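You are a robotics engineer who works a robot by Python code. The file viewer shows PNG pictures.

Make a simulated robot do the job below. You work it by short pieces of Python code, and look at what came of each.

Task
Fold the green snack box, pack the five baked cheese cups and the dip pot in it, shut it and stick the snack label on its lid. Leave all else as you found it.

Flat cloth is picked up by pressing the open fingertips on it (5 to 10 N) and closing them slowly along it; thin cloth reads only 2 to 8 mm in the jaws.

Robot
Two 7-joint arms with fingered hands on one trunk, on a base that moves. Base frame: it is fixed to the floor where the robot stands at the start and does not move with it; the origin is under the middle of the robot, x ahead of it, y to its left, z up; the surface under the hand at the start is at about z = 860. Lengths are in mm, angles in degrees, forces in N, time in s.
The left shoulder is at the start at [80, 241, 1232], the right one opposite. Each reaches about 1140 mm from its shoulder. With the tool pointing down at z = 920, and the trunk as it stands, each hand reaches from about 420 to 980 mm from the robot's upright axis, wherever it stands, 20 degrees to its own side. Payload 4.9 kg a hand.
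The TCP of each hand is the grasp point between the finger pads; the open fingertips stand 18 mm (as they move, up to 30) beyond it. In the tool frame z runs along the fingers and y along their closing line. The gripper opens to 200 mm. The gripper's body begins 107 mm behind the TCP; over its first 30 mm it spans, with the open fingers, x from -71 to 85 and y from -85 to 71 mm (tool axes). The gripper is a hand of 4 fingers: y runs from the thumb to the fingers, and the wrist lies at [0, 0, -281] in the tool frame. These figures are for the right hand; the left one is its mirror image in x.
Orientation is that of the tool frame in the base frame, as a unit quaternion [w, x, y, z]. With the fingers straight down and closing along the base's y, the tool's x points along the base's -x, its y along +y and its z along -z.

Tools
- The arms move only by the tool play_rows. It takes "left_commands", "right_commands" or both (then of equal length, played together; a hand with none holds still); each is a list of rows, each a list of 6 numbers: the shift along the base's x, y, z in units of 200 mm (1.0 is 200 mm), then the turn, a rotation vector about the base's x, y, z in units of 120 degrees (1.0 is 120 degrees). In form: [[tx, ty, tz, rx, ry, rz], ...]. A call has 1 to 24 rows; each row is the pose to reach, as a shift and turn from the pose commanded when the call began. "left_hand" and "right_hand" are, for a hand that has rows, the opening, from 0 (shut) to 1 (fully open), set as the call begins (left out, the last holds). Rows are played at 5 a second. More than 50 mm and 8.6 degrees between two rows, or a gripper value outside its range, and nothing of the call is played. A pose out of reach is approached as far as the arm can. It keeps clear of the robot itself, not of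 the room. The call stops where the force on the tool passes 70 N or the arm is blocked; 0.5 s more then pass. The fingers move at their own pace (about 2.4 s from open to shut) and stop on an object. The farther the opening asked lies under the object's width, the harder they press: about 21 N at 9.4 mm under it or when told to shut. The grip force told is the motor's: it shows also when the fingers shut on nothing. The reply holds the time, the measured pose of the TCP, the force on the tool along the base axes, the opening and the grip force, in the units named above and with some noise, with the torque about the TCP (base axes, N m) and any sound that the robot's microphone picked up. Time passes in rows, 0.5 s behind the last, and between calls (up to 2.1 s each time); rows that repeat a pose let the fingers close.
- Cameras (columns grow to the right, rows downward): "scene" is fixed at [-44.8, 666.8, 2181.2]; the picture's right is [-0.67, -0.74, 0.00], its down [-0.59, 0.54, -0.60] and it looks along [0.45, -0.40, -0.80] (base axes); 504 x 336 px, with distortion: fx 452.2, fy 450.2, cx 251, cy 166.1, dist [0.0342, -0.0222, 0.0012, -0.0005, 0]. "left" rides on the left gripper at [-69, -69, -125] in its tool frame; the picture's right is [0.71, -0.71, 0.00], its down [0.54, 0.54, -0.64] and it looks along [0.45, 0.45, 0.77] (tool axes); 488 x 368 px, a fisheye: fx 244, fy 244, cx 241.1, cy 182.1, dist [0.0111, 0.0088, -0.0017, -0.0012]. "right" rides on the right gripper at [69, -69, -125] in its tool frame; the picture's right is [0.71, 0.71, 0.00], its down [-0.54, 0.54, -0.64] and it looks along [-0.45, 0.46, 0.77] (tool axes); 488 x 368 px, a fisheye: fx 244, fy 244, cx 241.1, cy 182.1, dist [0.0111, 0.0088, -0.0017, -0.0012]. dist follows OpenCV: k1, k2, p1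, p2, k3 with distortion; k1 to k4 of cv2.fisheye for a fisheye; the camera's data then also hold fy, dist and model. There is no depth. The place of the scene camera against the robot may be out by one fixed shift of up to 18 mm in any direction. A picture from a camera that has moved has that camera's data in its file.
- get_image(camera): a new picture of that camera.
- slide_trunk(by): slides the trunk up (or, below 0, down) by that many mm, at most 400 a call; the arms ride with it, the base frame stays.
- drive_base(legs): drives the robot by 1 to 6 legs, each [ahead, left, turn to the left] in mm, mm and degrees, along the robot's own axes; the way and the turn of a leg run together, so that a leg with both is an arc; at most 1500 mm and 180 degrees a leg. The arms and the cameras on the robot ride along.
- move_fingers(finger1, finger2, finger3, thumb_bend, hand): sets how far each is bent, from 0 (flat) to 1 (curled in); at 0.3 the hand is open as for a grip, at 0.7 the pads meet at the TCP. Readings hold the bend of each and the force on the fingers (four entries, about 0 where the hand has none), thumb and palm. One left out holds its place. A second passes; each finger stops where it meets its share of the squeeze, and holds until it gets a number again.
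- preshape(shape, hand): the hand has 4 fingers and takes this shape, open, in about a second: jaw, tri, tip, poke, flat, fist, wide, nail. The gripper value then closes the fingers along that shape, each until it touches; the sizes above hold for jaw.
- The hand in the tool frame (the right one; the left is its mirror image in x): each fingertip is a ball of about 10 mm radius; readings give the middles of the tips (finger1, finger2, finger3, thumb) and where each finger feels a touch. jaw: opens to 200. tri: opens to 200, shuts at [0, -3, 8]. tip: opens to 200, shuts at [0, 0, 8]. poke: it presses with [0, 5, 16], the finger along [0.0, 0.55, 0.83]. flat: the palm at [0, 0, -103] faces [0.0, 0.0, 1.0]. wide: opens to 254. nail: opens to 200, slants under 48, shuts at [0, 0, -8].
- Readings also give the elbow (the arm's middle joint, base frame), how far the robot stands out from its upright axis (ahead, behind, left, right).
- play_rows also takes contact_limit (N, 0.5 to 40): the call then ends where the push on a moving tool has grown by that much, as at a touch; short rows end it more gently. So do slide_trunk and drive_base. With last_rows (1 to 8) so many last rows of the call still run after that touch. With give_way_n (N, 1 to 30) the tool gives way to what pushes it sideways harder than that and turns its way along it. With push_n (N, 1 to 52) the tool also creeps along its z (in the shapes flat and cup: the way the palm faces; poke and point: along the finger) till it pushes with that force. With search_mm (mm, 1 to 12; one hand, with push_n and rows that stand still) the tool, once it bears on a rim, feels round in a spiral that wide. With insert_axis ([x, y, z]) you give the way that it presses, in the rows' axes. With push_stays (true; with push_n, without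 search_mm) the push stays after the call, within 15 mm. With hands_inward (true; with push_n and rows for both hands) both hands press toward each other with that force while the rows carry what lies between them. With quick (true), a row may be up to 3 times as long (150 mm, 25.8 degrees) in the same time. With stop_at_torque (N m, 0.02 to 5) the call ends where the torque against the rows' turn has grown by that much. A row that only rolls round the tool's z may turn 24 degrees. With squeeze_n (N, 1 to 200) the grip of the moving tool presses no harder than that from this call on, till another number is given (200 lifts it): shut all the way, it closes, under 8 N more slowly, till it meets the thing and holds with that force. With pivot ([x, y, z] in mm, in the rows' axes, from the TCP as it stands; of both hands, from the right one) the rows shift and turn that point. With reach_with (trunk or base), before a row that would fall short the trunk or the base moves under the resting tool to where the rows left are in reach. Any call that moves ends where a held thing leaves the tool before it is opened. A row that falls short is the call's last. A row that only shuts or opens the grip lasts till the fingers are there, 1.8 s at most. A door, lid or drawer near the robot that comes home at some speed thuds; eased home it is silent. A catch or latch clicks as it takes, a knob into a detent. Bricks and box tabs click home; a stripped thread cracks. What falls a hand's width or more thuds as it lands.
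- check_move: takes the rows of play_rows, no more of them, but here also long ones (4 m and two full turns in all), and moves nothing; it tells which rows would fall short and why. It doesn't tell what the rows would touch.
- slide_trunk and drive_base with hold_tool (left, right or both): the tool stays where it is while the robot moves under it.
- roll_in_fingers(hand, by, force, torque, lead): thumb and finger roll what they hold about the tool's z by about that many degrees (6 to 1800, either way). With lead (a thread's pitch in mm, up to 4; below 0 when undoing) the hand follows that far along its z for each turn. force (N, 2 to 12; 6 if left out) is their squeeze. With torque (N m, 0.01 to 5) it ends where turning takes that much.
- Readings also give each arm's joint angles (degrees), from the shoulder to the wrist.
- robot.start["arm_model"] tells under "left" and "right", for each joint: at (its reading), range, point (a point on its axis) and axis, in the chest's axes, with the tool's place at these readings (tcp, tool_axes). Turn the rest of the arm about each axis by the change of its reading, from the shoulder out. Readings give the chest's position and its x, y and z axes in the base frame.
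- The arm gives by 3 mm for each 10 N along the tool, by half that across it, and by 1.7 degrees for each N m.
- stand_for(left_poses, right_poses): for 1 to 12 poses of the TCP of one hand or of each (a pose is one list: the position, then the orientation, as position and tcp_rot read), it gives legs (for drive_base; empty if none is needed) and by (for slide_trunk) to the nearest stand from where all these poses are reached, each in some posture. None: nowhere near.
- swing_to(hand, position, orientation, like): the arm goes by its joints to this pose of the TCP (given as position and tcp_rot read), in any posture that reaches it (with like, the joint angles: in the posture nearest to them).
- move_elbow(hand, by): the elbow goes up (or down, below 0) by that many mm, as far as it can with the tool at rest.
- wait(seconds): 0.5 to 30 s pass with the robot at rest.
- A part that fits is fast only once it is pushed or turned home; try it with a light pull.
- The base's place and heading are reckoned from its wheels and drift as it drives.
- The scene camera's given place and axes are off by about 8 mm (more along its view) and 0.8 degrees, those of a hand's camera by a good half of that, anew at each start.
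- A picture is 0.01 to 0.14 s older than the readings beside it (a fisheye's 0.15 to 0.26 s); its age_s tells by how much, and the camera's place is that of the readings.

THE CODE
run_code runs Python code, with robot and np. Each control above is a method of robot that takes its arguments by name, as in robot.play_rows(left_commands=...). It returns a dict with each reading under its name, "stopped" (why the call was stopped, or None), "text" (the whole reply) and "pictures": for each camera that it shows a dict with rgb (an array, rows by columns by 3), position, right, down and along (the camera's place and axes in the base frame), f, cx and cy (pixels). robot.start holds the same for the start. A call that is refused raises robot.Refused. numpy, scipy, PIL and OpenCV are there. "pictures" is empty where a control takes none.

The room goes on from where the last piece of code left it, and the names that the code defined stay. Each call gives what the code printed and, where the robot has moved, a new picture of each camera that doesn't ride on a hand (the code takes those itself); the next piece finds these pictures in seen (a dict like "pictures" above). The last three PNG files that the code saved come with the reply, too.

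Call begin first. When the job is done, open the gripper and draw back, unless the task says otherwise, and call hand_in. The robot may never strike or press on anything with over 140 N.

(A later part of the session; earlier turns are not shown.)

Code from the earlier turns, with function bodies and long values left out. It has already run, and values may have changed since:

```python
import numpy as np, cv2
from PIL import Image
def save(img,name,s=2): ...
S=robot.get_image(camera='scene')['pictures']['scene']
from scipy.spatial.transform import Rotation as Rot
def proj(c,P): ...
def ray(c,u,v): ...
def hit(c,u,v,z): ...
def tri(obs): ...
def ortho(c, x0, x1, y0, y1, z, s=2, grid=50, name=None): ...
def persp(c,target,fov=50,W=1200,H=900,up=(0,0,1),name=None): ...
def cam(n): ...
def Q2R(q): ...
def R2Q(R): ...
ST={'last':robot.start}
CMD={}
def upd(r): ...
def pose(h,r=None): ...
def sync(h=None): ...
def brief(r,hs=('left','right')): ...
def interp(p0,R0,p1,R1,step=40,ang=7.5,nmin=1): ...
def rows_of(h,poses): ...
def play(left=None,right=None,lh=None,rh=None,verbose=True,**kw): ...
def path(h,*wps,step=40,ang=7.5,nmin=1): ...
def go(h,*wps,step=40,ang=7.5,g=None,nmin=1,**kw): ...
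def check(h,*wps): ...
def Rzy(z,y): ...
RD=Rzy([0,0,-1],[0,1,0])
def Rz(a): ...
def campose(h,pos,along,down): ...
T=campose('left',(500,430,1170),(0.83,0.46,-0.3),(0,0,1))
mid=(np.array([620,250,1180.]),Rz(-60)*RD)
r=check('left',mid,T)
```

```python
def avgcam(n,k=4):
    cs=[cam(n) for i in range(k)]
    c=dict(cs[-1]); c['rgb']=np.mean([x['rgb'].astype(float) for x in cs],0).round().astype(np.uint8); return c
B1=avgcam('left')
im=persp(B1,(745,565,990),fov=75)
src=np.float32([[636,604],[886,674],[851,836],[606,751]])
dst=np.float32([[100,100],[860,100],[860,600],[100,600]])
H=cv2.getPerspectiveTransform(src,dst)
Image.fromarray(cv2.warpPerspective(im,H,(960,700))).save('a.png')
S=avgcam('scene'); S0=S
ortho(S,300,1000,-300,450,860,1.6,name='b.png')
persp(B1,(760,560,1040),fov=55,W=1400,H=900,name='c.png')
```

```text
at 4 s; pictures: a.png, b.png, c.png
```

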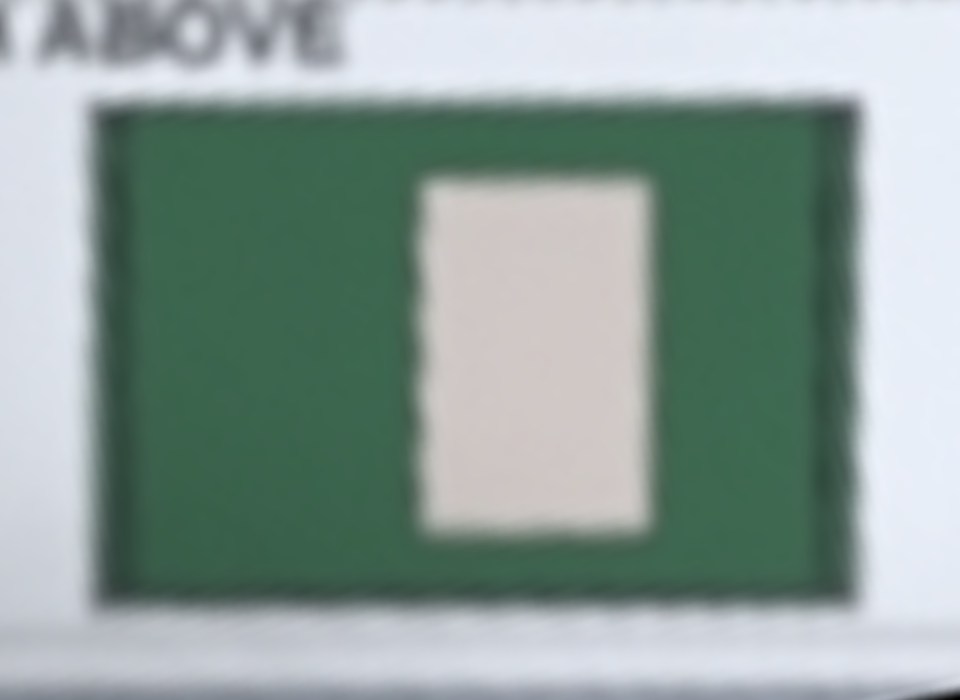

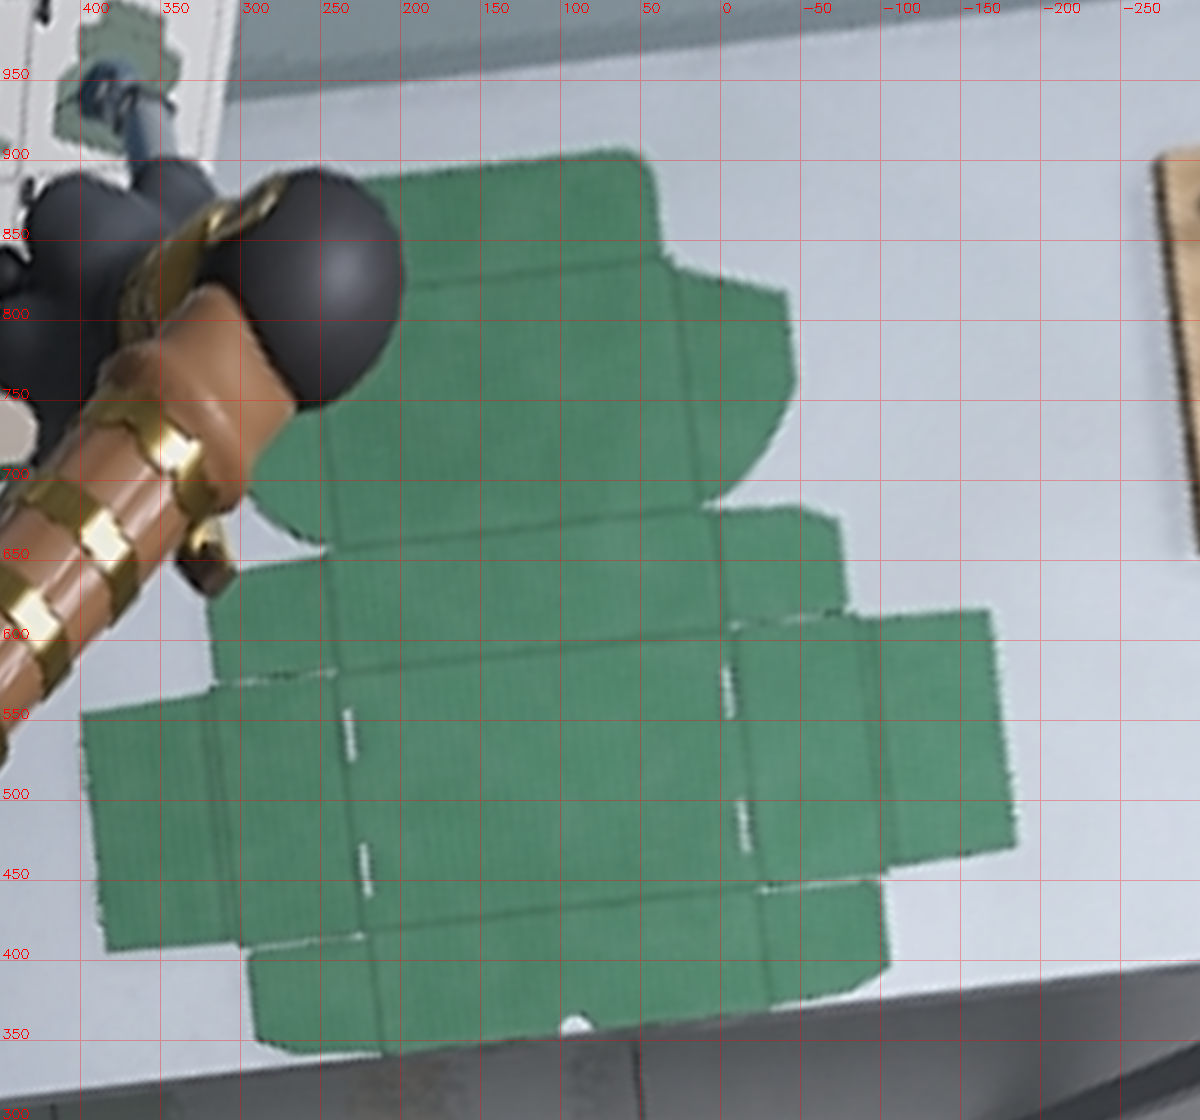

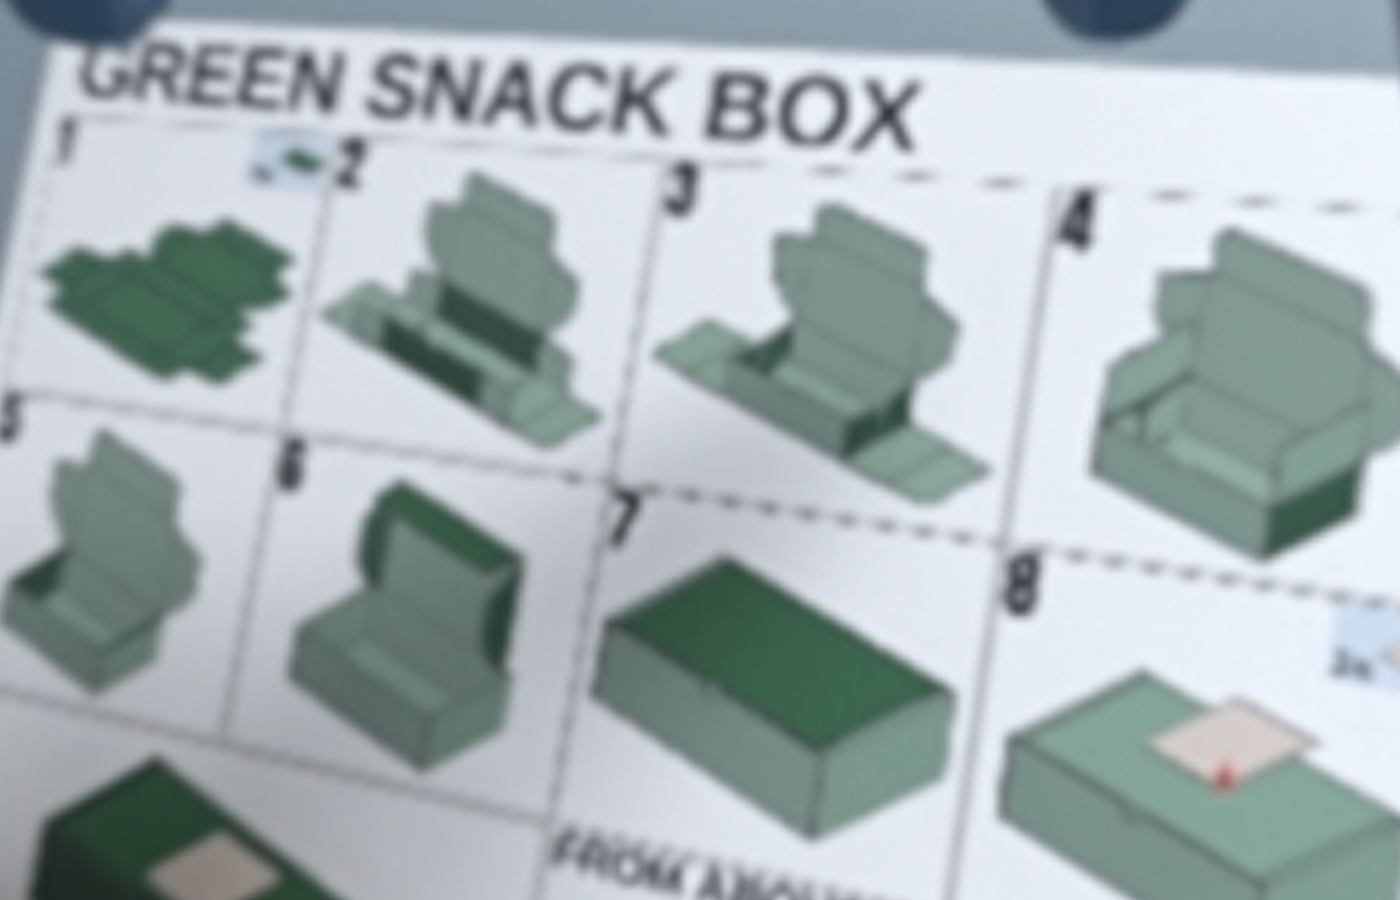

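```python
go('left',(np.array([600,200,1150.]),Rz(-45)*RD))
pics=[]
for sh in ['poke','flat','fist','tip','nail','tri','wide','jaw']:
    r=upd(robot.preshape(shape=sh,hand='right'))
    r=upd(robot.wait(seconds=0.8))
    print(sh,r['right_bend'],r['right_fingertips'],r['right_grip_width'])
    s=cam('scene')['rgb'][0:110,330:470]
    pics.append(cv2.resize(s,None,fx=2.7,fy=2.7,interpolation=cv2.INTER_CUBIC))
Image.fromarray(np.vstack([np.hstack(pics[:4]),np.hstack(pics[4:])])).save('a.png')
pics=[]
for b in [0,0.15,0.3,0.4,0.5,0.6,0.7,0.85,1.0]:
    r=upd(robot.move_fingers(finger1=0.3,finger2=0.3,finger3=0.3,thumb_bend=b,hand='right'))
    r=upd(robot.wait(seconds=0.8))
    print(b,r['right_bend'],r['right_fingertips'][3])
r=upd(robot.preshape(shape='jaw',hand='right'))
```

```text
t 7.6 stopped: None
  left [ 597.8  200.8 1150.4] z [ 0. -0. -1.] y [0.71 0.71 0.  ] F [-1.1, 0.6, 0.2] w 199.7 gf 0.0 ff [0.1, 0.0, 0.0, 0.0, 0.1, 0.1]
poke [0.75, 0.75, 0.75, 0.8] [[33.5, 0.2, -37.7], [-0.2, 33.3, -39.0], [-34.1, -0.2, -37.5], [-0.7, 0.4, 7.4]] 0.3
flat [0.57, 0.56, 0.57, 0.79] [[32.2, 5.2, 19.3], [-0.4, 34.4, 19.2], [-32.1, 4.4, 20.2], [0.3, 25.6, -8.5]] 0.3
fist [0.76, 0.78, 0.77, 1.0] [[7.8, -8.1, -11.2], [-2.0, 0.6, -11.1], [-3.8, -10.7, -11.1], [-0.2, 0.8, -27.6]] 0.3
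tip [0.0, 0.3, 0.0, 0.3] [[145.6, 0.3, -13.7], [0.2, 110.0, 8.6], [-141.2, -0.4, -7.5], [-0.1, -109.8, 8.0]] 199.6
nail [0.0, 0.3, 0.0, 0.3] [[145.6, 0.3, -13.7], [0.2, 110.0, 8.6], [-146.1, -0.3, -13.5], [-0.1, -109.8, 8.0]] 199.6
tri [0.3, 0.3, 0.3, 0.3] [[109.7, -0.3, 8.5], [0.2, 110.0, 8.6], [-110.4, 0.4, 8.3], [-0.1, -109.8, 8.0]] 199.4
wide [0.11, 0.11, 0.11, 0.0] [[138.2, -0.4, -9.1], [0.4, 138.4, -9.3], [-137.3, -0.1, -8.9], [-0.4, -136.3, -11.8]] 252.9
jaw [0.3, 0.3, 0.3, 0.3] [[110.0, 0.2, 8.6], [0.1, 110.7, 7.5], [-110.9, 0.4, 7.6], [-0.6, -109.7, 8.1]] 199.4
0 [0.3, 0.3, 0.3, 0.0] [-0.1, -142.7, -12.9]
0.15 [0.3, 0.3, 0.3, 0.16] [-0.5, -133.2, -5.1]
0.3 [0.3, 0.3, 0.3, 0.29] [0.0, -109.8, 7.9]
0.4 [0.3, 0.3, 0.3, 0.35] [0.3, -89.0, 7.8]
0.5 [0.3, 0.3, 0.3, 0.5] [-0.6, -54.7, 6.0]
0.6 [0.3, 0.3, 0.3, 0.6] [0.8, -33.1, 7.6]
0.7 [0.3, 0.3, 0.3, 0.71] [0.5, -10.7, 8.8]
0.85 [0.3, 0.3, 0.3, 0.86] [0.1, 17.0, -13.8]
1.0 [0.3, 0.3, 0.3, 1.0] [0.6, 33.0, -51.6]
at 40 s; pictures: scene, a.png
```

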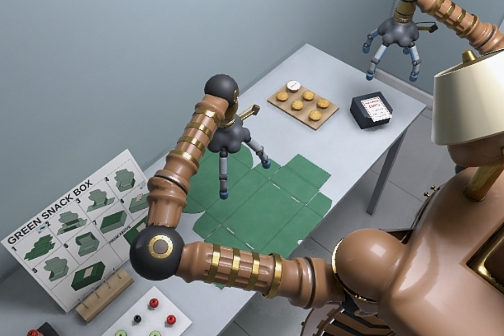

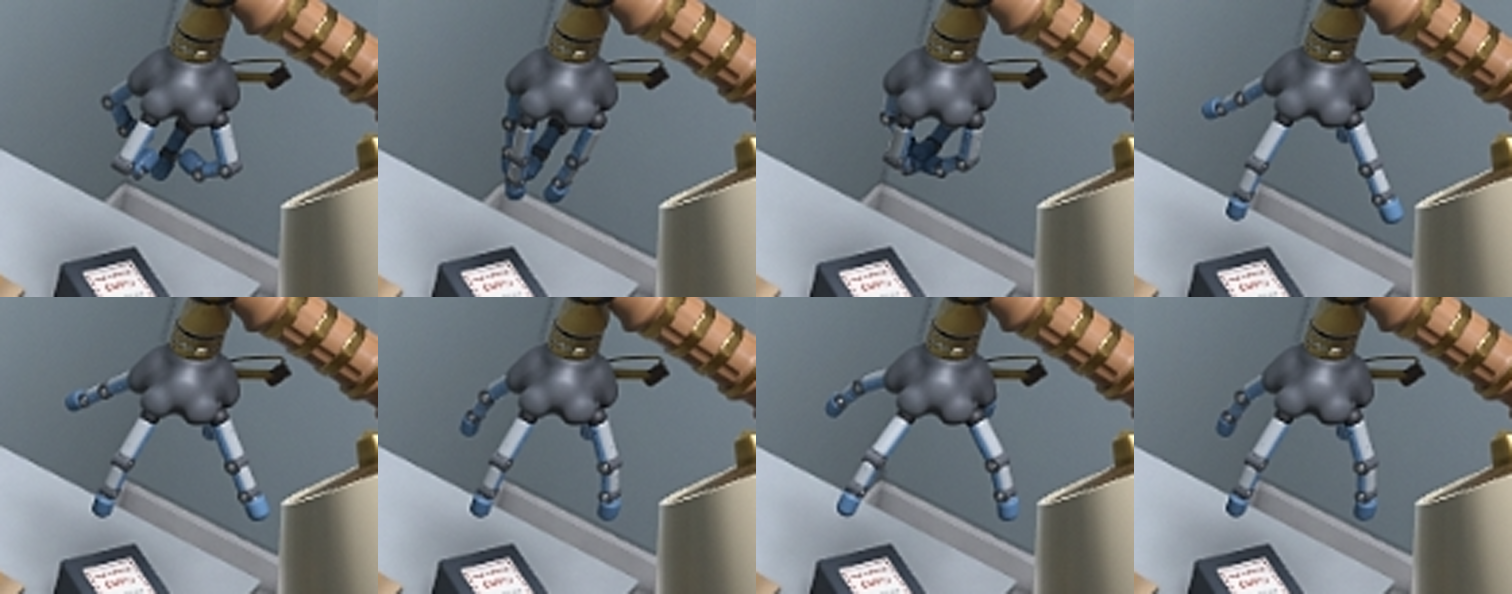

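```python
r=upd(robot.drive_base(legs=[[-92,46,7.2]])); sync()
print(r['text'])
```

```text
time: 42.5
left_position: [474.0, 317.9, 1151.3]
left_tcp_rot: [0.002, 0.325, 0.946, 0.0]
left_wrist_force: [-0.5, 0.4, 0.4]
left_moment: [-0.01, 0.03, -0.01]
left_grip_width: 199.7
left_gripper_force: 0.1
left_shape: jaw
left_bend: [0.3, 0.3, 0.3, 0.3]
left_finger forces: [0.1, 0.0, 0.1, 0.0, 0.0, 0.1]
left_fingertips: [[-110.5, -0.4, 7.7], [-0.4, 109.7, 8.0], [110.6, 0.5, 8.6], [0.1, -110.5, 8.1]]
left_joint angles: [52.0, 107.0, -75.3, 111.6, -69.0, 96.4, -72.0]
left_elbow: [205.2, 634.9, 1373.6]
right_position: [536.7, -395.2, 1130.1]
right_tcp_rot: [-0.001, -0.063, 0.998, 0.001]
right_wrist_force: [-0.2, 0.2, -0.2]
right_moment: [-0.02, 0.04, 0.0]
right_grip_width: 198.7
right_gripper_force: 0.1
right_shape: jaw
right_bend: [0.3, 0.3, 0.3, 0.31]
right_finger forces: [0.0, 0.0, 0.1, 0.0, 0.0, 0.0]
right_fingertips: [[110.4, -0.1, 8.1], [-0.1, 108.9, 7.5], [-110.1, -0.1, 7.7], [-0.6, -110.1, 7.9]]
right_joint angles: [75.7, 88.0, -64.0, 105.5, 95.3, -115.5, -59.5]
right_elbow: [212.0, -590.1, 1232.3]
trunk travel left (down, up): [-248.0, 592.0]
robot x, y, heading: [-96.2, 40.4, 7.1]
stands out: [692.0, 300.0, 628.0, 747.0]
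chest position: [-90.0, 41.3, 1229.9]
chest axes: [[0.9921, 0.1257, -0.0037], [-0.1257, 0.9921, 0.0007], [0.0038, -0.0003, 1.0]]
at 43 s; pictures: scene
```

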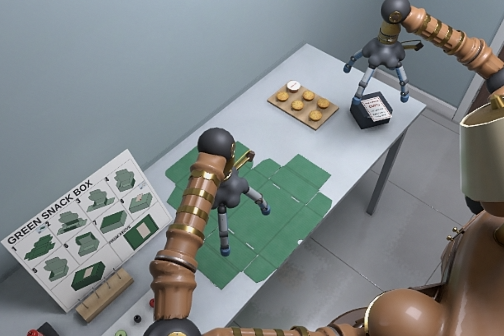

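```python
BOX={'o':np.array([517.,116.,860.]),'a':7.0}
def B(u,v=None,w=None):
    p=np.array(u if v is None else [u,v,w],float); return BOX['o']+Rz(BOX['a']).apply(p)
def toB(p): return Rz(-BOX['a']).apply(np.array(p,float)-BOX['o'])
def RB(z,y): return Rz(BOX['a'])*Rzy(z,y)
def YD(yaw): return Rz(BOX['a']+yaw)*RD
VIEWS=[]
def view(h,k=3):
    upd(robot.wait(seconds=0.5))
    c=avgcam(h,k); c['hand']=h; c['tcp']=pose(h); return c
for (u,v,w,yaw) in [(-30,60,170,-45),(0,110,130,-90),(60,-20,170,0),(40,-60,130,45),(110,0,150,20)]:
    go('left',(B(u,v,w),YD(yaw)),verbose=False); VIEWS.append(view('left')); print(ST['last']['left_joint angles'])
go('left',(B(-30,330,260),YD(-45)),verbose=False)
go('right',(B(-20,-250,260),YD(0)),verbose=False)
for (u,v,w,yaw) in [(-60,-90,150,0),(0,-110,130,45),(40,-20,170,90),(-60,20,140,-45),(-20,60,170,-90)]:
    r=check('right',(B(u,v,w),YD(yaw)))
    if 'fall short' in r['text']: continue
    go('right',(B(u,v,w),YD(yaw)),verbose=False); VIEWS.append(view('right')); print(ST['last']['right_joint angles'])
def sheet(ims,name,nc=3,s=1):
    ims=[cv2.resize(i,None,fx=s,fy=s,interpolation=cv2.INTER_CUBIC) for i in ims]
    while len(ims)%nc: ims.append(np.zeros_like(ims[0]))
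    Image.fromarray(np.vstack([np.hstack(ims[i:i+nc]) for i in range(0,len(ims),nc)])).save(name)
sheet([v['rgb'] for v in VIEWS[:5]],'a.png'); sheet([v['rgb'] for v in VIEWS[5:]],'b.png')
```

```text
[34.9, 102.0, -87.7, 114.1, -78.5, 87.0, -55.9]
[39.6, 96.8, -89.3, 112.6, -83.8, 87.8, -107.2]
[21.1, 103.0, -92.6, 93.4, -77.2, 86.6, -18.5]
[16.6, 103.4, -98.0, 94.2, -77.2, 81.3, 30.5]
[20.1, 102.2, -96.0, 85.7, -77.6, 85.2, -5.4]
every row is in reach
right fingertips at the last pose, as now bent (base frame): [[359.0, 5.0, 1003.0], [455.0, 126.0, 1003.0], [578.0, 31.0, 1003.0], [482.0, -91.0, 1003.0]]
[40.2, 100.5, -87.6, 120.9, 99.9, -86.7, -9.2]
every row is in reach
right fingertips at the last pose, as now bent (base frame): [[463.0, -81.0, 983.0], [445.0, 73.0, 983.0], [598.0, 92.0, 983.0], [617.0, -62.0, 983.0]]
[40.1, 95.9, -88.5, 112.7, 95.8, -89.1, -62.1]
every row is in reach
right fingertips at the last pose, as now bent (base frame): [[573.0, -9.0, 1023.0], [451.0, 86.0, 1023.0], [546.0, 209.0, 1023.0], [668.0, 113.0, 1023.0]]
[27.5, 96.7, -85.4, 100.6, 97.1, -93.0, -106.3]
every row is in reach
right fingertips at the last pose, as now bent (base frame): [[368.0, 195.0, 993.0], [522.0, 213.0, 993.0], [542.0, 60.0, 993.0], [387.0, 41.0, 993.0]]
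[25.7, 103.2, -92.3, 114.1, 100.8, -82.6, 42.6]
every row is in reach
right fingertips at the last pose, as now bent (base frame): [[476.0, 281.0, 1023.0], [598.0, 185.0, 1023.0], [503.0, 63.0, 1023.0], [381.0, 158.0, 1023.0]]
[19.7, 107.3, -94.1, 103.6, 105.8, -82.2, 82.5]
at 75 s; pictures: scene, a.png, b.png
```

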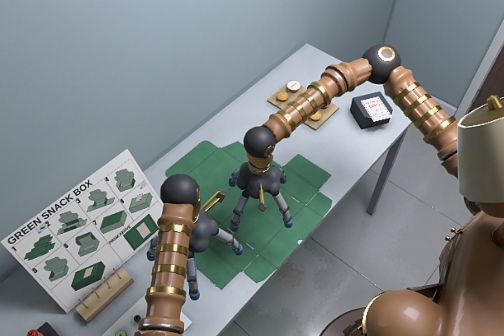

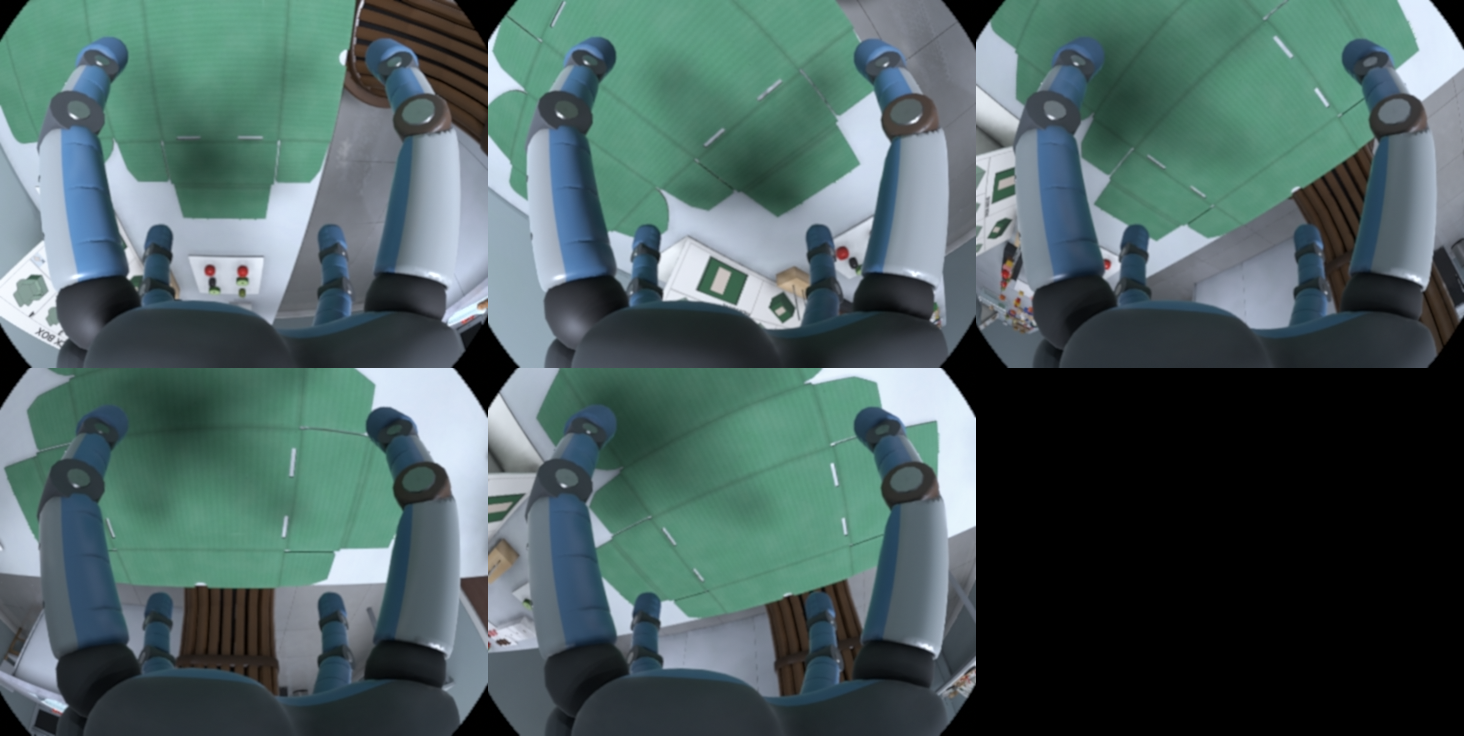

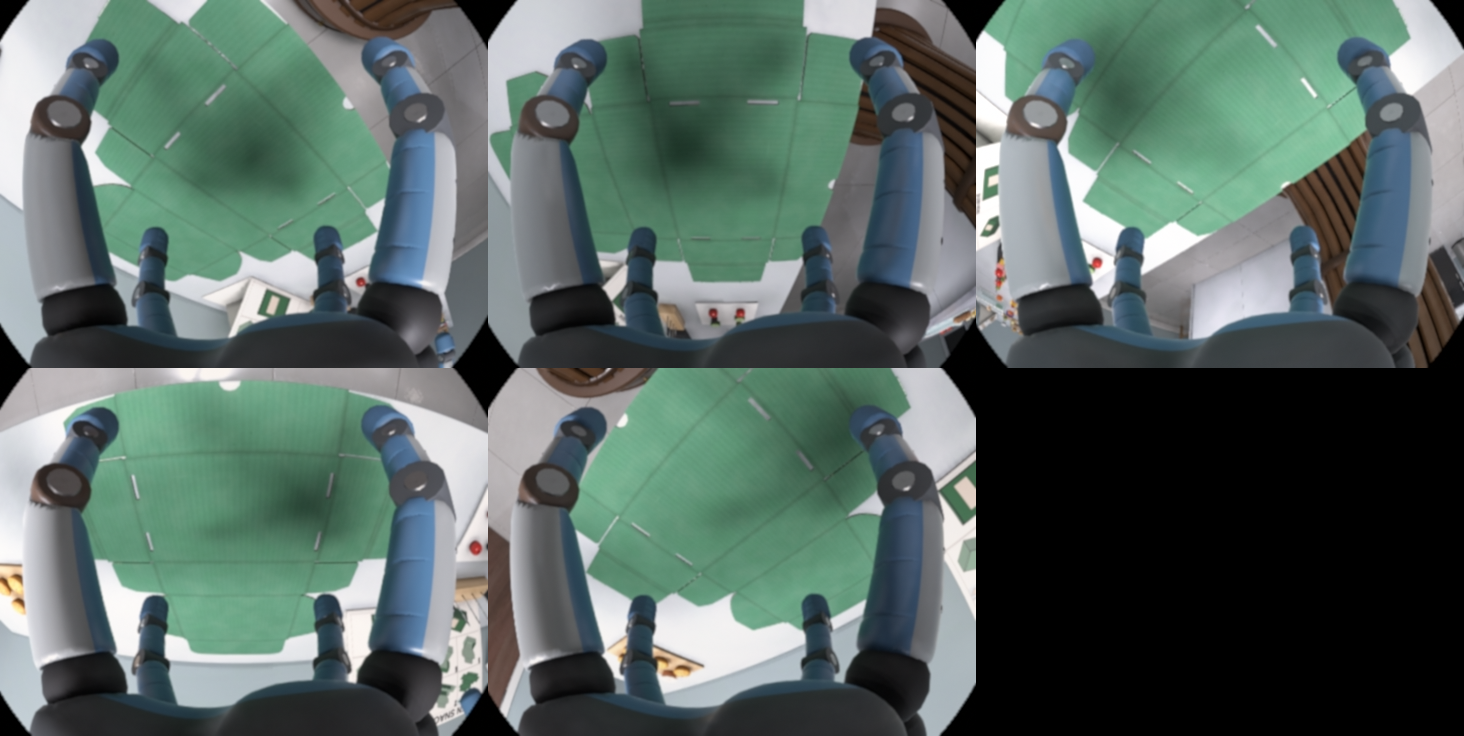

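```python
def orthoB(c,u0,u1,v0,v1,w=0,s=2,grid=50,name=None,lines=None):
    cc=dict(c); Ri=Rz(-BOX['a'])
    cc['position']=toB(c['position'])
    for k in ('right','down','along'): cc[k]=Ri.apply(c[k])
    im=ortho(cc,u0,u1,v0,v1,w,s,grid)
    if name: Image.fromarray(im).save(name)
    return im
SL={'rf':(-43,-121),'rb':(43,-121),'lf':(-43,121),'lb':(43,121)}
obs=[]
for i,c in enumerate(VIEWS):
    for k,(u,v) in SL.items():
        px=proj(c,B(u,v,0))
        if not(5<px[0]<483 and 5<px[1]<363): continue
        im=orthoB(c,u-28,u+28,v-14,v+14,0,4,0).astype(float)
        g=im[...,0]+im[...,2]-1.0*im[...,1]
        green=(im[...,1]-np.maximum(im[...,0],im[...,2])>12).mean()
        g=g-np.median(g); m=g>0.5*g.max()
        n,lab,stats,cen=cv2.connectedComponentsWithStats(m.astype(np.uint8))
        j=1+np.argmax(stats[1:,4]); ys,xs=np.nonzero(lab==j)
        uu=u+28-(ys.min()+ys.max())/8; vv=v+14-np.average(xs,weights=g[ys,xs])/4
        ok=green>0.8 and 28<stats[j,3]/4<40
        print(i,c['hand'],k,round(uu,1),round(vv,1),stats[j,2:4]/4,round(green,2),ok)
        if ok: obs.append((i,k,proj(c,B(uu,vv,0))))
sheet([orthoB(c,-200,400,-320,320,0,0.8,100) for c in VIEWS[:6]],'a.png')
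sheet([orthoB(c,-200,400,-320,320,0,0.8,100) for c in VIEWS[6:]],'b.png',nc=2)
```

```text
0 left lf -43.2 126.8 [ 5.25 33.75] 0.81 True
0 left lb 43.5 126.4 [ 5.   32.75] 0.73 False
1 left rb 43.4 -108.9 [ 4. 33.] 0.58 False
1 left lf -42.9 129.3 [ 4.5 32.5] 0.85 True
1 left lb 43.2 128.9 [ 5.   32.75] 0.79 False
2 left rf -42.5 -113.9 [ 5.75 32.75] 0.81 True
2 left rb 44.2 -114.1 [ 5.5  33.25] 0.82 True
2 left lf -40.8 125.3 [ 6.25 31.75] 0.82 True
2 left lb 45.1 125.3 [ 5.75 33.5 ] 0.79 False
3 left rf -39.6 -117.2 [ 5.25 32.  ] 0.8 True
3 left rb 47.1 -117.6 [ 5. 33.] 0.83 True
3 left lf -38.1 120.4 [ 5. 32.] 0.68 False
3 left lb 58.8 119.0 [28.   24.75] 0.02 False
4 left rf -39.0 -116.1 [ 5.5  31.25] 0.81 True
4 left rb 46.8 -116.3 [ 5.   32.25] 0.82 True
4 left lf -37.6 121.3 [ 6. 30.] 0.83 True
4 left lb 47.8 121.5 [ 5.25 32.75] 0.82 True
5 right rf -37.9 -112.2 [ 5.5 33. ] 0.86 True
5 right rb 49.5 -112.3 [ 5.75 32.75] 0.86 True
5 right lf -39.1 126.4 [ 6.75 33.5 ] 0.99 True
5 right lb 47.1 126.2 [ 7.25 31.5 ] 0.99 True
6 right rf -38.2 -111.4 [ 4.75 33.75] 0.85 True
6 right rb 49.1 -111.0 [ 4.75 33.5 ] 0.83 True
6 right lf -37.9 129.1 [ 8.  29.5] 1.0 True
6 right lb 49.5 128.9 [ 7.   31.75] 1.0 True
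7 right rf -35.4 -110.7 [ 5.75 33.  ] 0.9 True
7 right rb 51.4 -110.7 [ 5.5 33.5] 0.87 True
7 right lf -34.6 129.1 [ 6. 32.] 1.0 True
7 right lb 50.5 129.8 [ 5.75 32.25] 0.91 True
8 right rf -38.6 -115.0 [ 4.75 33.  ] 0.87 True
8 right rb 48.2 -114.6 [ 5.5  31.75] 0.88 True
8 right lf -40.5 126.3 [ 4.75 32.25] 0.83 True
8 right lb 48.0 126.2 [ 5.75 30.75] 0.85 True
9 right rf -40.4 -113.9 [ 5.75 34.  ] 0.91 True
9 right rb 46.5 -113.3 [ 6.5  33.25] 0.9 True
9 right lf -40.5 127.3 [ 6.   32.75] 0.88 True
9 right lb 47.6 127.5 [ 5.75 32.  ] 0.83 True
at 75 s; pictures: a.png, b.png
```

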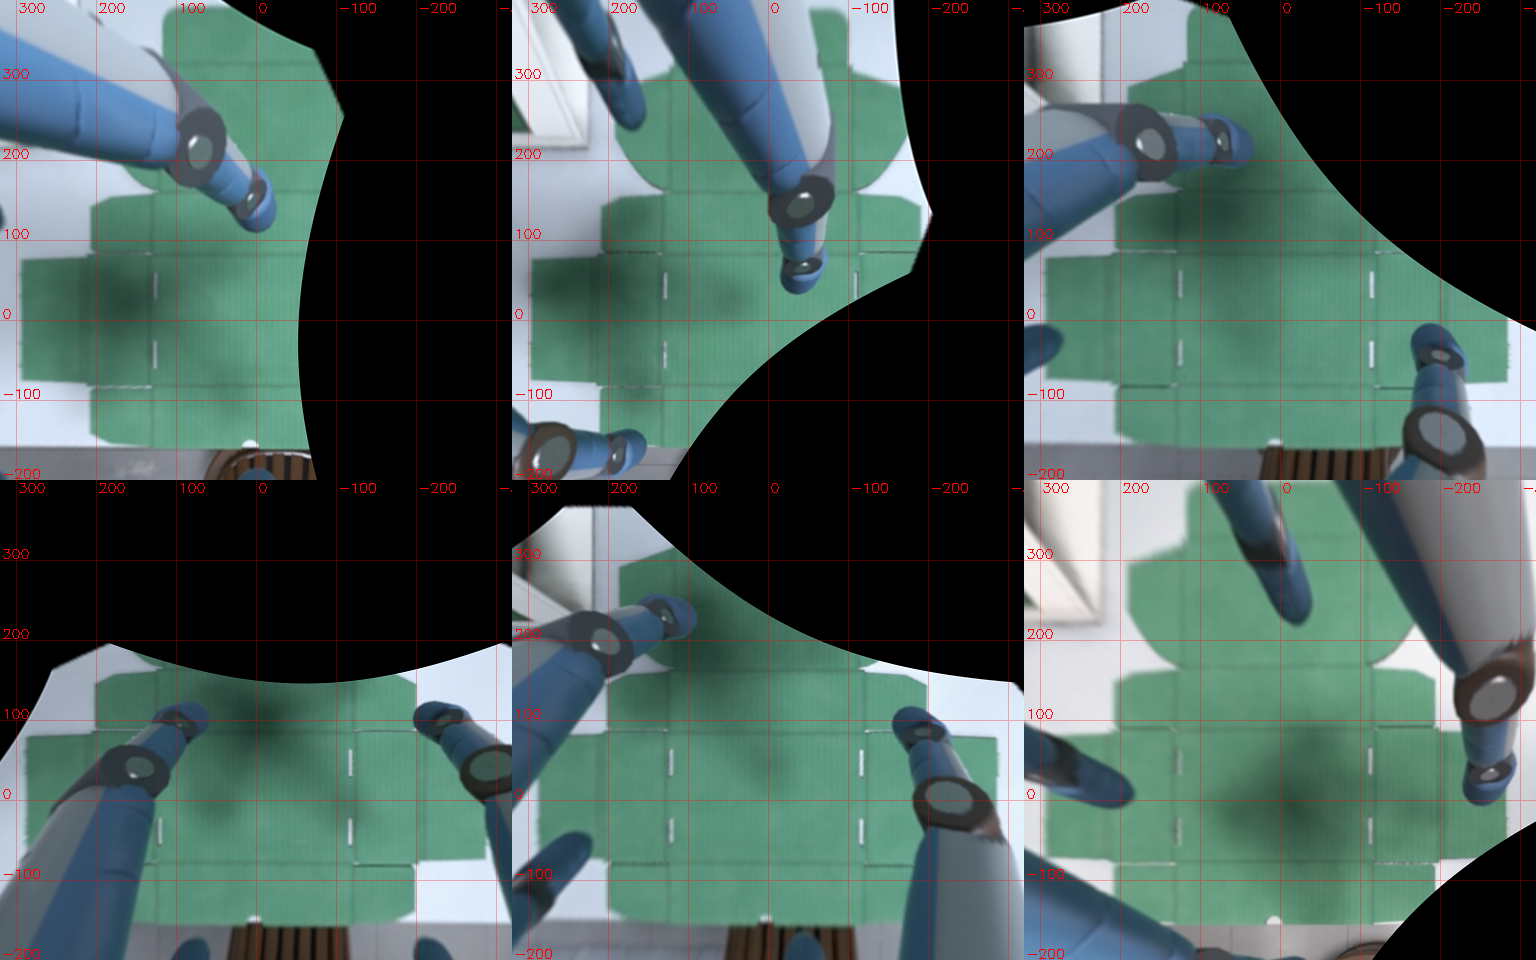

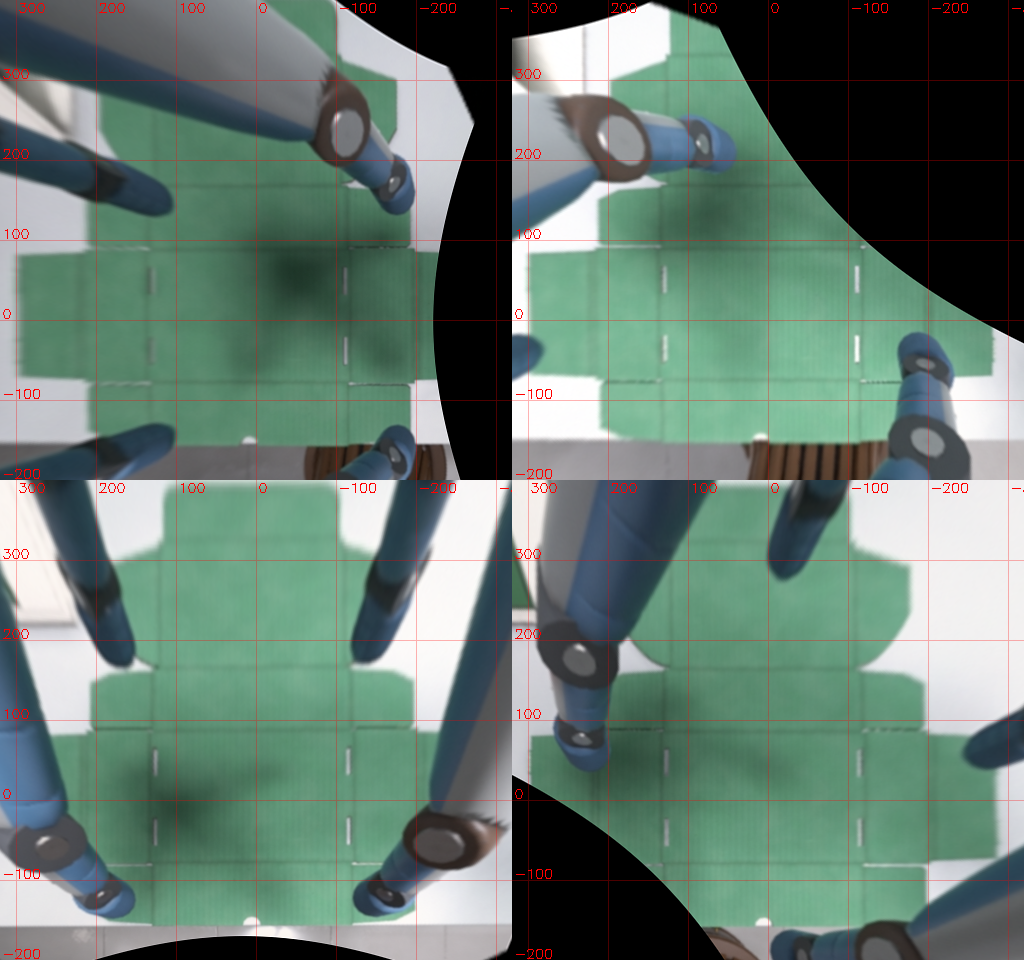

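```python
from scipy.optimize import least_squares
obs=[]
for i,c in enumerate(VIEWS):
    for k,(u,v) in SL.items():
        v+=6;u+=3
        px=proj(c,B(u,v,0))
        if not(5<px[0]<483 and 5<px[1]<363): continue
        im=orthoB(c,u-28,u+28,v-14,v+14,0,4,0).astype(float)
        g=im[...,0]+im[...,2]-1.0*im[...,1]
        g=g-np.median(g); m=g>0.5*g.max()
        n,lab,stats,cen=cv2.connectedComponentsWithStats(m.astype(np.uint8))
        j=1+np.argmax(stats[1:,4]); ys,xs=np.nonzero(lab==j)
        uu=u+28-(ys.min()+ys.max())/8; vv=v+14-np.average(xs,weights=g[ys,xs])/4
        if 28<stats[j,3]/4<40 and stats[j,2]/4<9: obs.append((i,k,proj(c,B(uu,vv,0))))
print(len(obs))
def corr(c,x):
    R=c['tcp'][1]; cc=dict(c); dR=R*Rot.from_rotvec(np.radians(x[3:6]))*R.inv()
    cc['position']=c['position']+R.apply(x[:3])
    for k in ('right','down','along'): cc[k]=dR.apply(c[k])
    return cc
keys=list(SL)
def res(x,useoff):
    r=[]
    for i,k,px in obs:
        c=VIEWS[i]; h=0 if c['hand']=='left' else 1
        j=keys.index(k); P=B(x[12+2*j],x[13+2*j],x[20])+ (x[21:24] if h==1 else 0)
        r+=list((proj(corr(c,x[6*h:6*h+6]),P)-px)/0.5)
    r+=list(x[0:3]/3)+list(x[3:6]/0.4)+list(x[6:9]/3)+list(x[9:12]/0.4)+list(x[21:24]/useoff)
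    return np.array(r)
for uo in (0.01,3):
    x0=np.r_[np.zeros(12),np.array([SL[k] for k in keys]).ravel(),0,0,0,0]
    s=least_squares(res,x0,args=(uo,),loss='soft_l1'); x=s.x
    print(uo,'rms px',np.sqrt(np.mean(res(x,uo)[:-15]**2))*0.5); print(x[:6].round(2),x[6:12].round(2),x[12:].round(1))
    if uo==0.01: CAL={'left':x[:6],'right':x[6:12]}; XS=x
```

```text
36
0.01 rms px 0.5548312235365365
[-3.72  5.45 -1.69  0.27  0.17  0.16] [-0.36  1.25  2.1  -0.53  0.19  0.51] [ -39.5 -110.3   46.7 -111.   -37.4  127.4   49.2  126.8    1.7    0.
    0.     0. ]
3 rms px 0.5036901929616404
[-3.51  4.16 -1.13  0.29  0.12  0.2 ] [ 0.67  0.62  1.48 -0.5   0.21  0.54] [ -41.  -112.    46.1 -112.8  -38.7  127.6   48.6  126.9   -1.5    0.9
    1.3    1.4]
at 75 s; pictures: none, as the robot has not moved
```

```python
BOX['o']=B(4.7,8.2,0); BOX['a']=6.5
_view=view
def view(h,k=2):
    upd(robot.wait(seconds=0.5))
    c=avgcam(h,k); c['hand']=h; c['tcp']=pose(h); c2=corr(c,CAL[h]); c2['raw']=c; return c2
def tips(h,r=None):
    r=r or ST['last']; p,R=pose(h,r); return np.array([toB(p+R.apply(t)) for t in r[h+'_fingertips']])
def shape(h,s,g=None):
    r=upd(robot.preshape(shape=s,hand=h))
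    if g is not None: r=play(**{h:[CMD[h]]*2,('lh' if h=='left' else 'rh'):g},verbose=False)
    return r
def fingers(h,f1=None,f2=None,f3=None,th=None):
    a={k:v for k,v in dict(finger1=f1,finger2=f2,finger3=f3,thumb_bend=th).items() if v is not None}
    return upd(robot.move_fingers(hand=h,**a))
def wait(s=0.5): return upd(robot.wait(seconds=s))
go('right',(B(0,-230,150),YD(0)),verbose=False)
shape('right','poke'); wait(0.6)
print(ST['last']['right_fingertips'])
for (u,v) in [(0,-330),(0,-60)]:
    go('right',B(u,v,100),B(u,v,35),verbose=False)
    r=go('right',B(u,v,10),step=2,contact_limit=2)
    r=wait(1); print(tips('right')[3],r['right_wrist_force'],r['right_finger forces']); print(r['text'] if u==0 and v==-60 else '')
    go('right',B(u,v,100),verbose=False)
```

```text
[[33.6, 0.0, -38.3], [-0.3, 34.1, -39.1], [-33.7, 0.4, -39.2], [-0.6, 0.1, 8.1]]
t 84.4 stopped: stopped in row 11 (right hand): the force on the tool changed by as much as was asked; the commanded pose now lies on the row's line, as far along as the tool got
  right [ 557.6 -204.2  878.2] z [-0.  0. -1.] y [-0.11  0.99  0.  ] F [-0.9, 0.5, 0.7] w 0.1 gf 0.0 ff [0.1, 0.0, 0.0, 0.0, 0.1, 0.1]
[-3.26236281e-01 -3.29575180e+02  1.06026234e+01] [0.0, 0.1, 0.0] [0.1, 0.1, 0.0, 0.0, 0.3, 0.0]

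t 91.7 stopped: stopped in row 9 (right hand): the force on the tool changed by as much as was asked; the commanded pose now lies on the row's line, as far along as the tool got
  right [528.6  65.7 882.4] z [-0. -0. -1.] y [-0.11  0.99  0.  ] F [-0.2, 0.8, 1.0] w 0.1 gf 0.1 ff [0.1, 0.1, 0.0, 0.1, 0.7, 0.0]
[  1.26974553 -60.82852964  14.3       ] [0.1, -0.5, 0.7] [0.1, 0.0, 0.1, 0.1, 0.9, 0.1]
time: 92.7
left_position: [445.9, 438.8, 1117.8]
left_tcp_rot: [0.001, 0.325, 0.946, -0.001]
left_wrist_force: [0.6, 0.6, -0.8]
left_mean force: [-0.06, 0.02, 0.17]
left_moment: [0.0, 0.01, -0.02]
left_grip_width: 199.7
left_gripper_force: 0.0
left_shape: jaw
left_bend: [0.3, 0.3, 0.3, 0.3]
left_finger forces: [0.0, 0.0, 0.1, 0.0, 0.1, 0.0]
left_fingertips: [[-110.5, -0.4, 7.7], [-0.4, 109.7, 8.0], [110.6, 0.5, 8.6], [0.1, -110.5, 8.1]]
left_joint angles: [65.9, 102.7, -75.8, 114.6, -72.6, 97.0, -83.8]
left_elbow: [123.7, 695.3, 1341.2]
right_position: [528.6, 65.4, 882.3]
right_tcp_rot: [0.0, -0.057, 0.998, 0.0]
right_wrist_force: [0.1, -0.5, 0.7]
right_mean force: [-0.01, 0.14, 0.63]
right_moment: [-0.02, 0.0, -0.01]
right_grip_width: 0.1
right_gripper_force: 0.0
right_shape: poke
right_bend: [0.75, 0.75, 0.75, 0.84]
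right_finger forces: [0.1, 0.0, 0.1, 0.1, 0.9, 0.1]
right_fingertips: [[33.6, 0.0, -38.3], [-0.3, 34.1, -39.1], [-33.7, 0.4, -39.2], [-0.1, -1.0, 8.0]]
right_touch: [-, -, -, [0.9, -2.3, 18.6]]
right_joint angles: [32.2, 89.4, -97.8, 108.5, 86.6, -82.7, -12.7]
right_elbow: [437.7, -338.5, 1221.1]
trunk travel left (down, up): [-248.0, 592.0]
robot x, y, heading: [-95.8, 40.3, 7.1]
stands out: [729.0, 300.0, 704.0, 517.0]
chest position: [-88.9, 43.1, 1229.6]
chest axes: [[0.9921, 0.1254, -0.0046], [-0.1254, 0.9921, -0.0011], [0.0044, 0.0017, 1.0]]
at 94 s; pictures: scene
```

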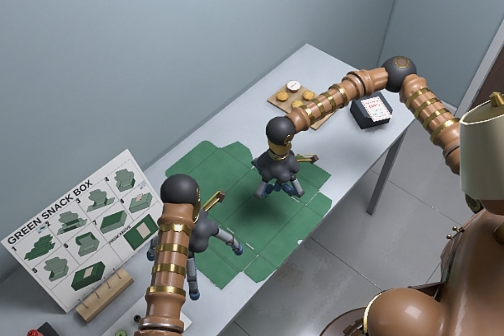

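```python
go('right',(B(0,-290,70),YD(45)),verbose=False)
shape('right','nail'); ims=[]
for g in (0.4,0.22,0.12,0.0):
    play(right=[CMD['right']]*8,rh=g,verbose=False); c=view('right'); ims.append(c['rgb'])
    print(g,ST['last']['right_fingertips'],ST['last']['right_grip_width'],ST['last']['right_bend'])
sheet(ims,'a.png',2,1.6)
shape('right','jaw')
go('right',(B(0,-215,35),YD(45)),verbose=False)
c=view('right'); save(c['rgb'],'b.png',2.5)
orthoB(c,-110,110,-320,-90,3,5,10,'c.png');
```

```text
0.4 [[146.1, 0.3, -12.8], [0.2, 50.1, 7.8], [-146.8, 0.2, -12.8], [-0.3, -49.6, 8.5]] 79.3 [0.0, 0.54, 0.0, 0.54]
0.22 [[145.0, -0.1, -11.7], [-0.1, 31.5, -8.4], [-146.8, 0.2, -12.8], [-0.3, -32.0, -8.2]] 43.6 [0.0, 0.66, 0.0, 0.56]
0.12 [[145.3, -0.5, -12.4], [-0.5, 22.3, -7.8], [-146.8, 0.2, -12.8], [-0.2, -21.9, -7.7]] 25.0 [0.0, 0.71, 0.0, 0.6]
0.0 [[115.1, 0.7, 6.0], [0.0, 7.6, -8.1], [-126.7, -0.2, 1.2], [-0.3, -6.0, -9.4]] 0.0 [0.26, 0.75, 0.17, 0.87]
at 114 s; pictures: scene, a.png, b.png, c.png
```

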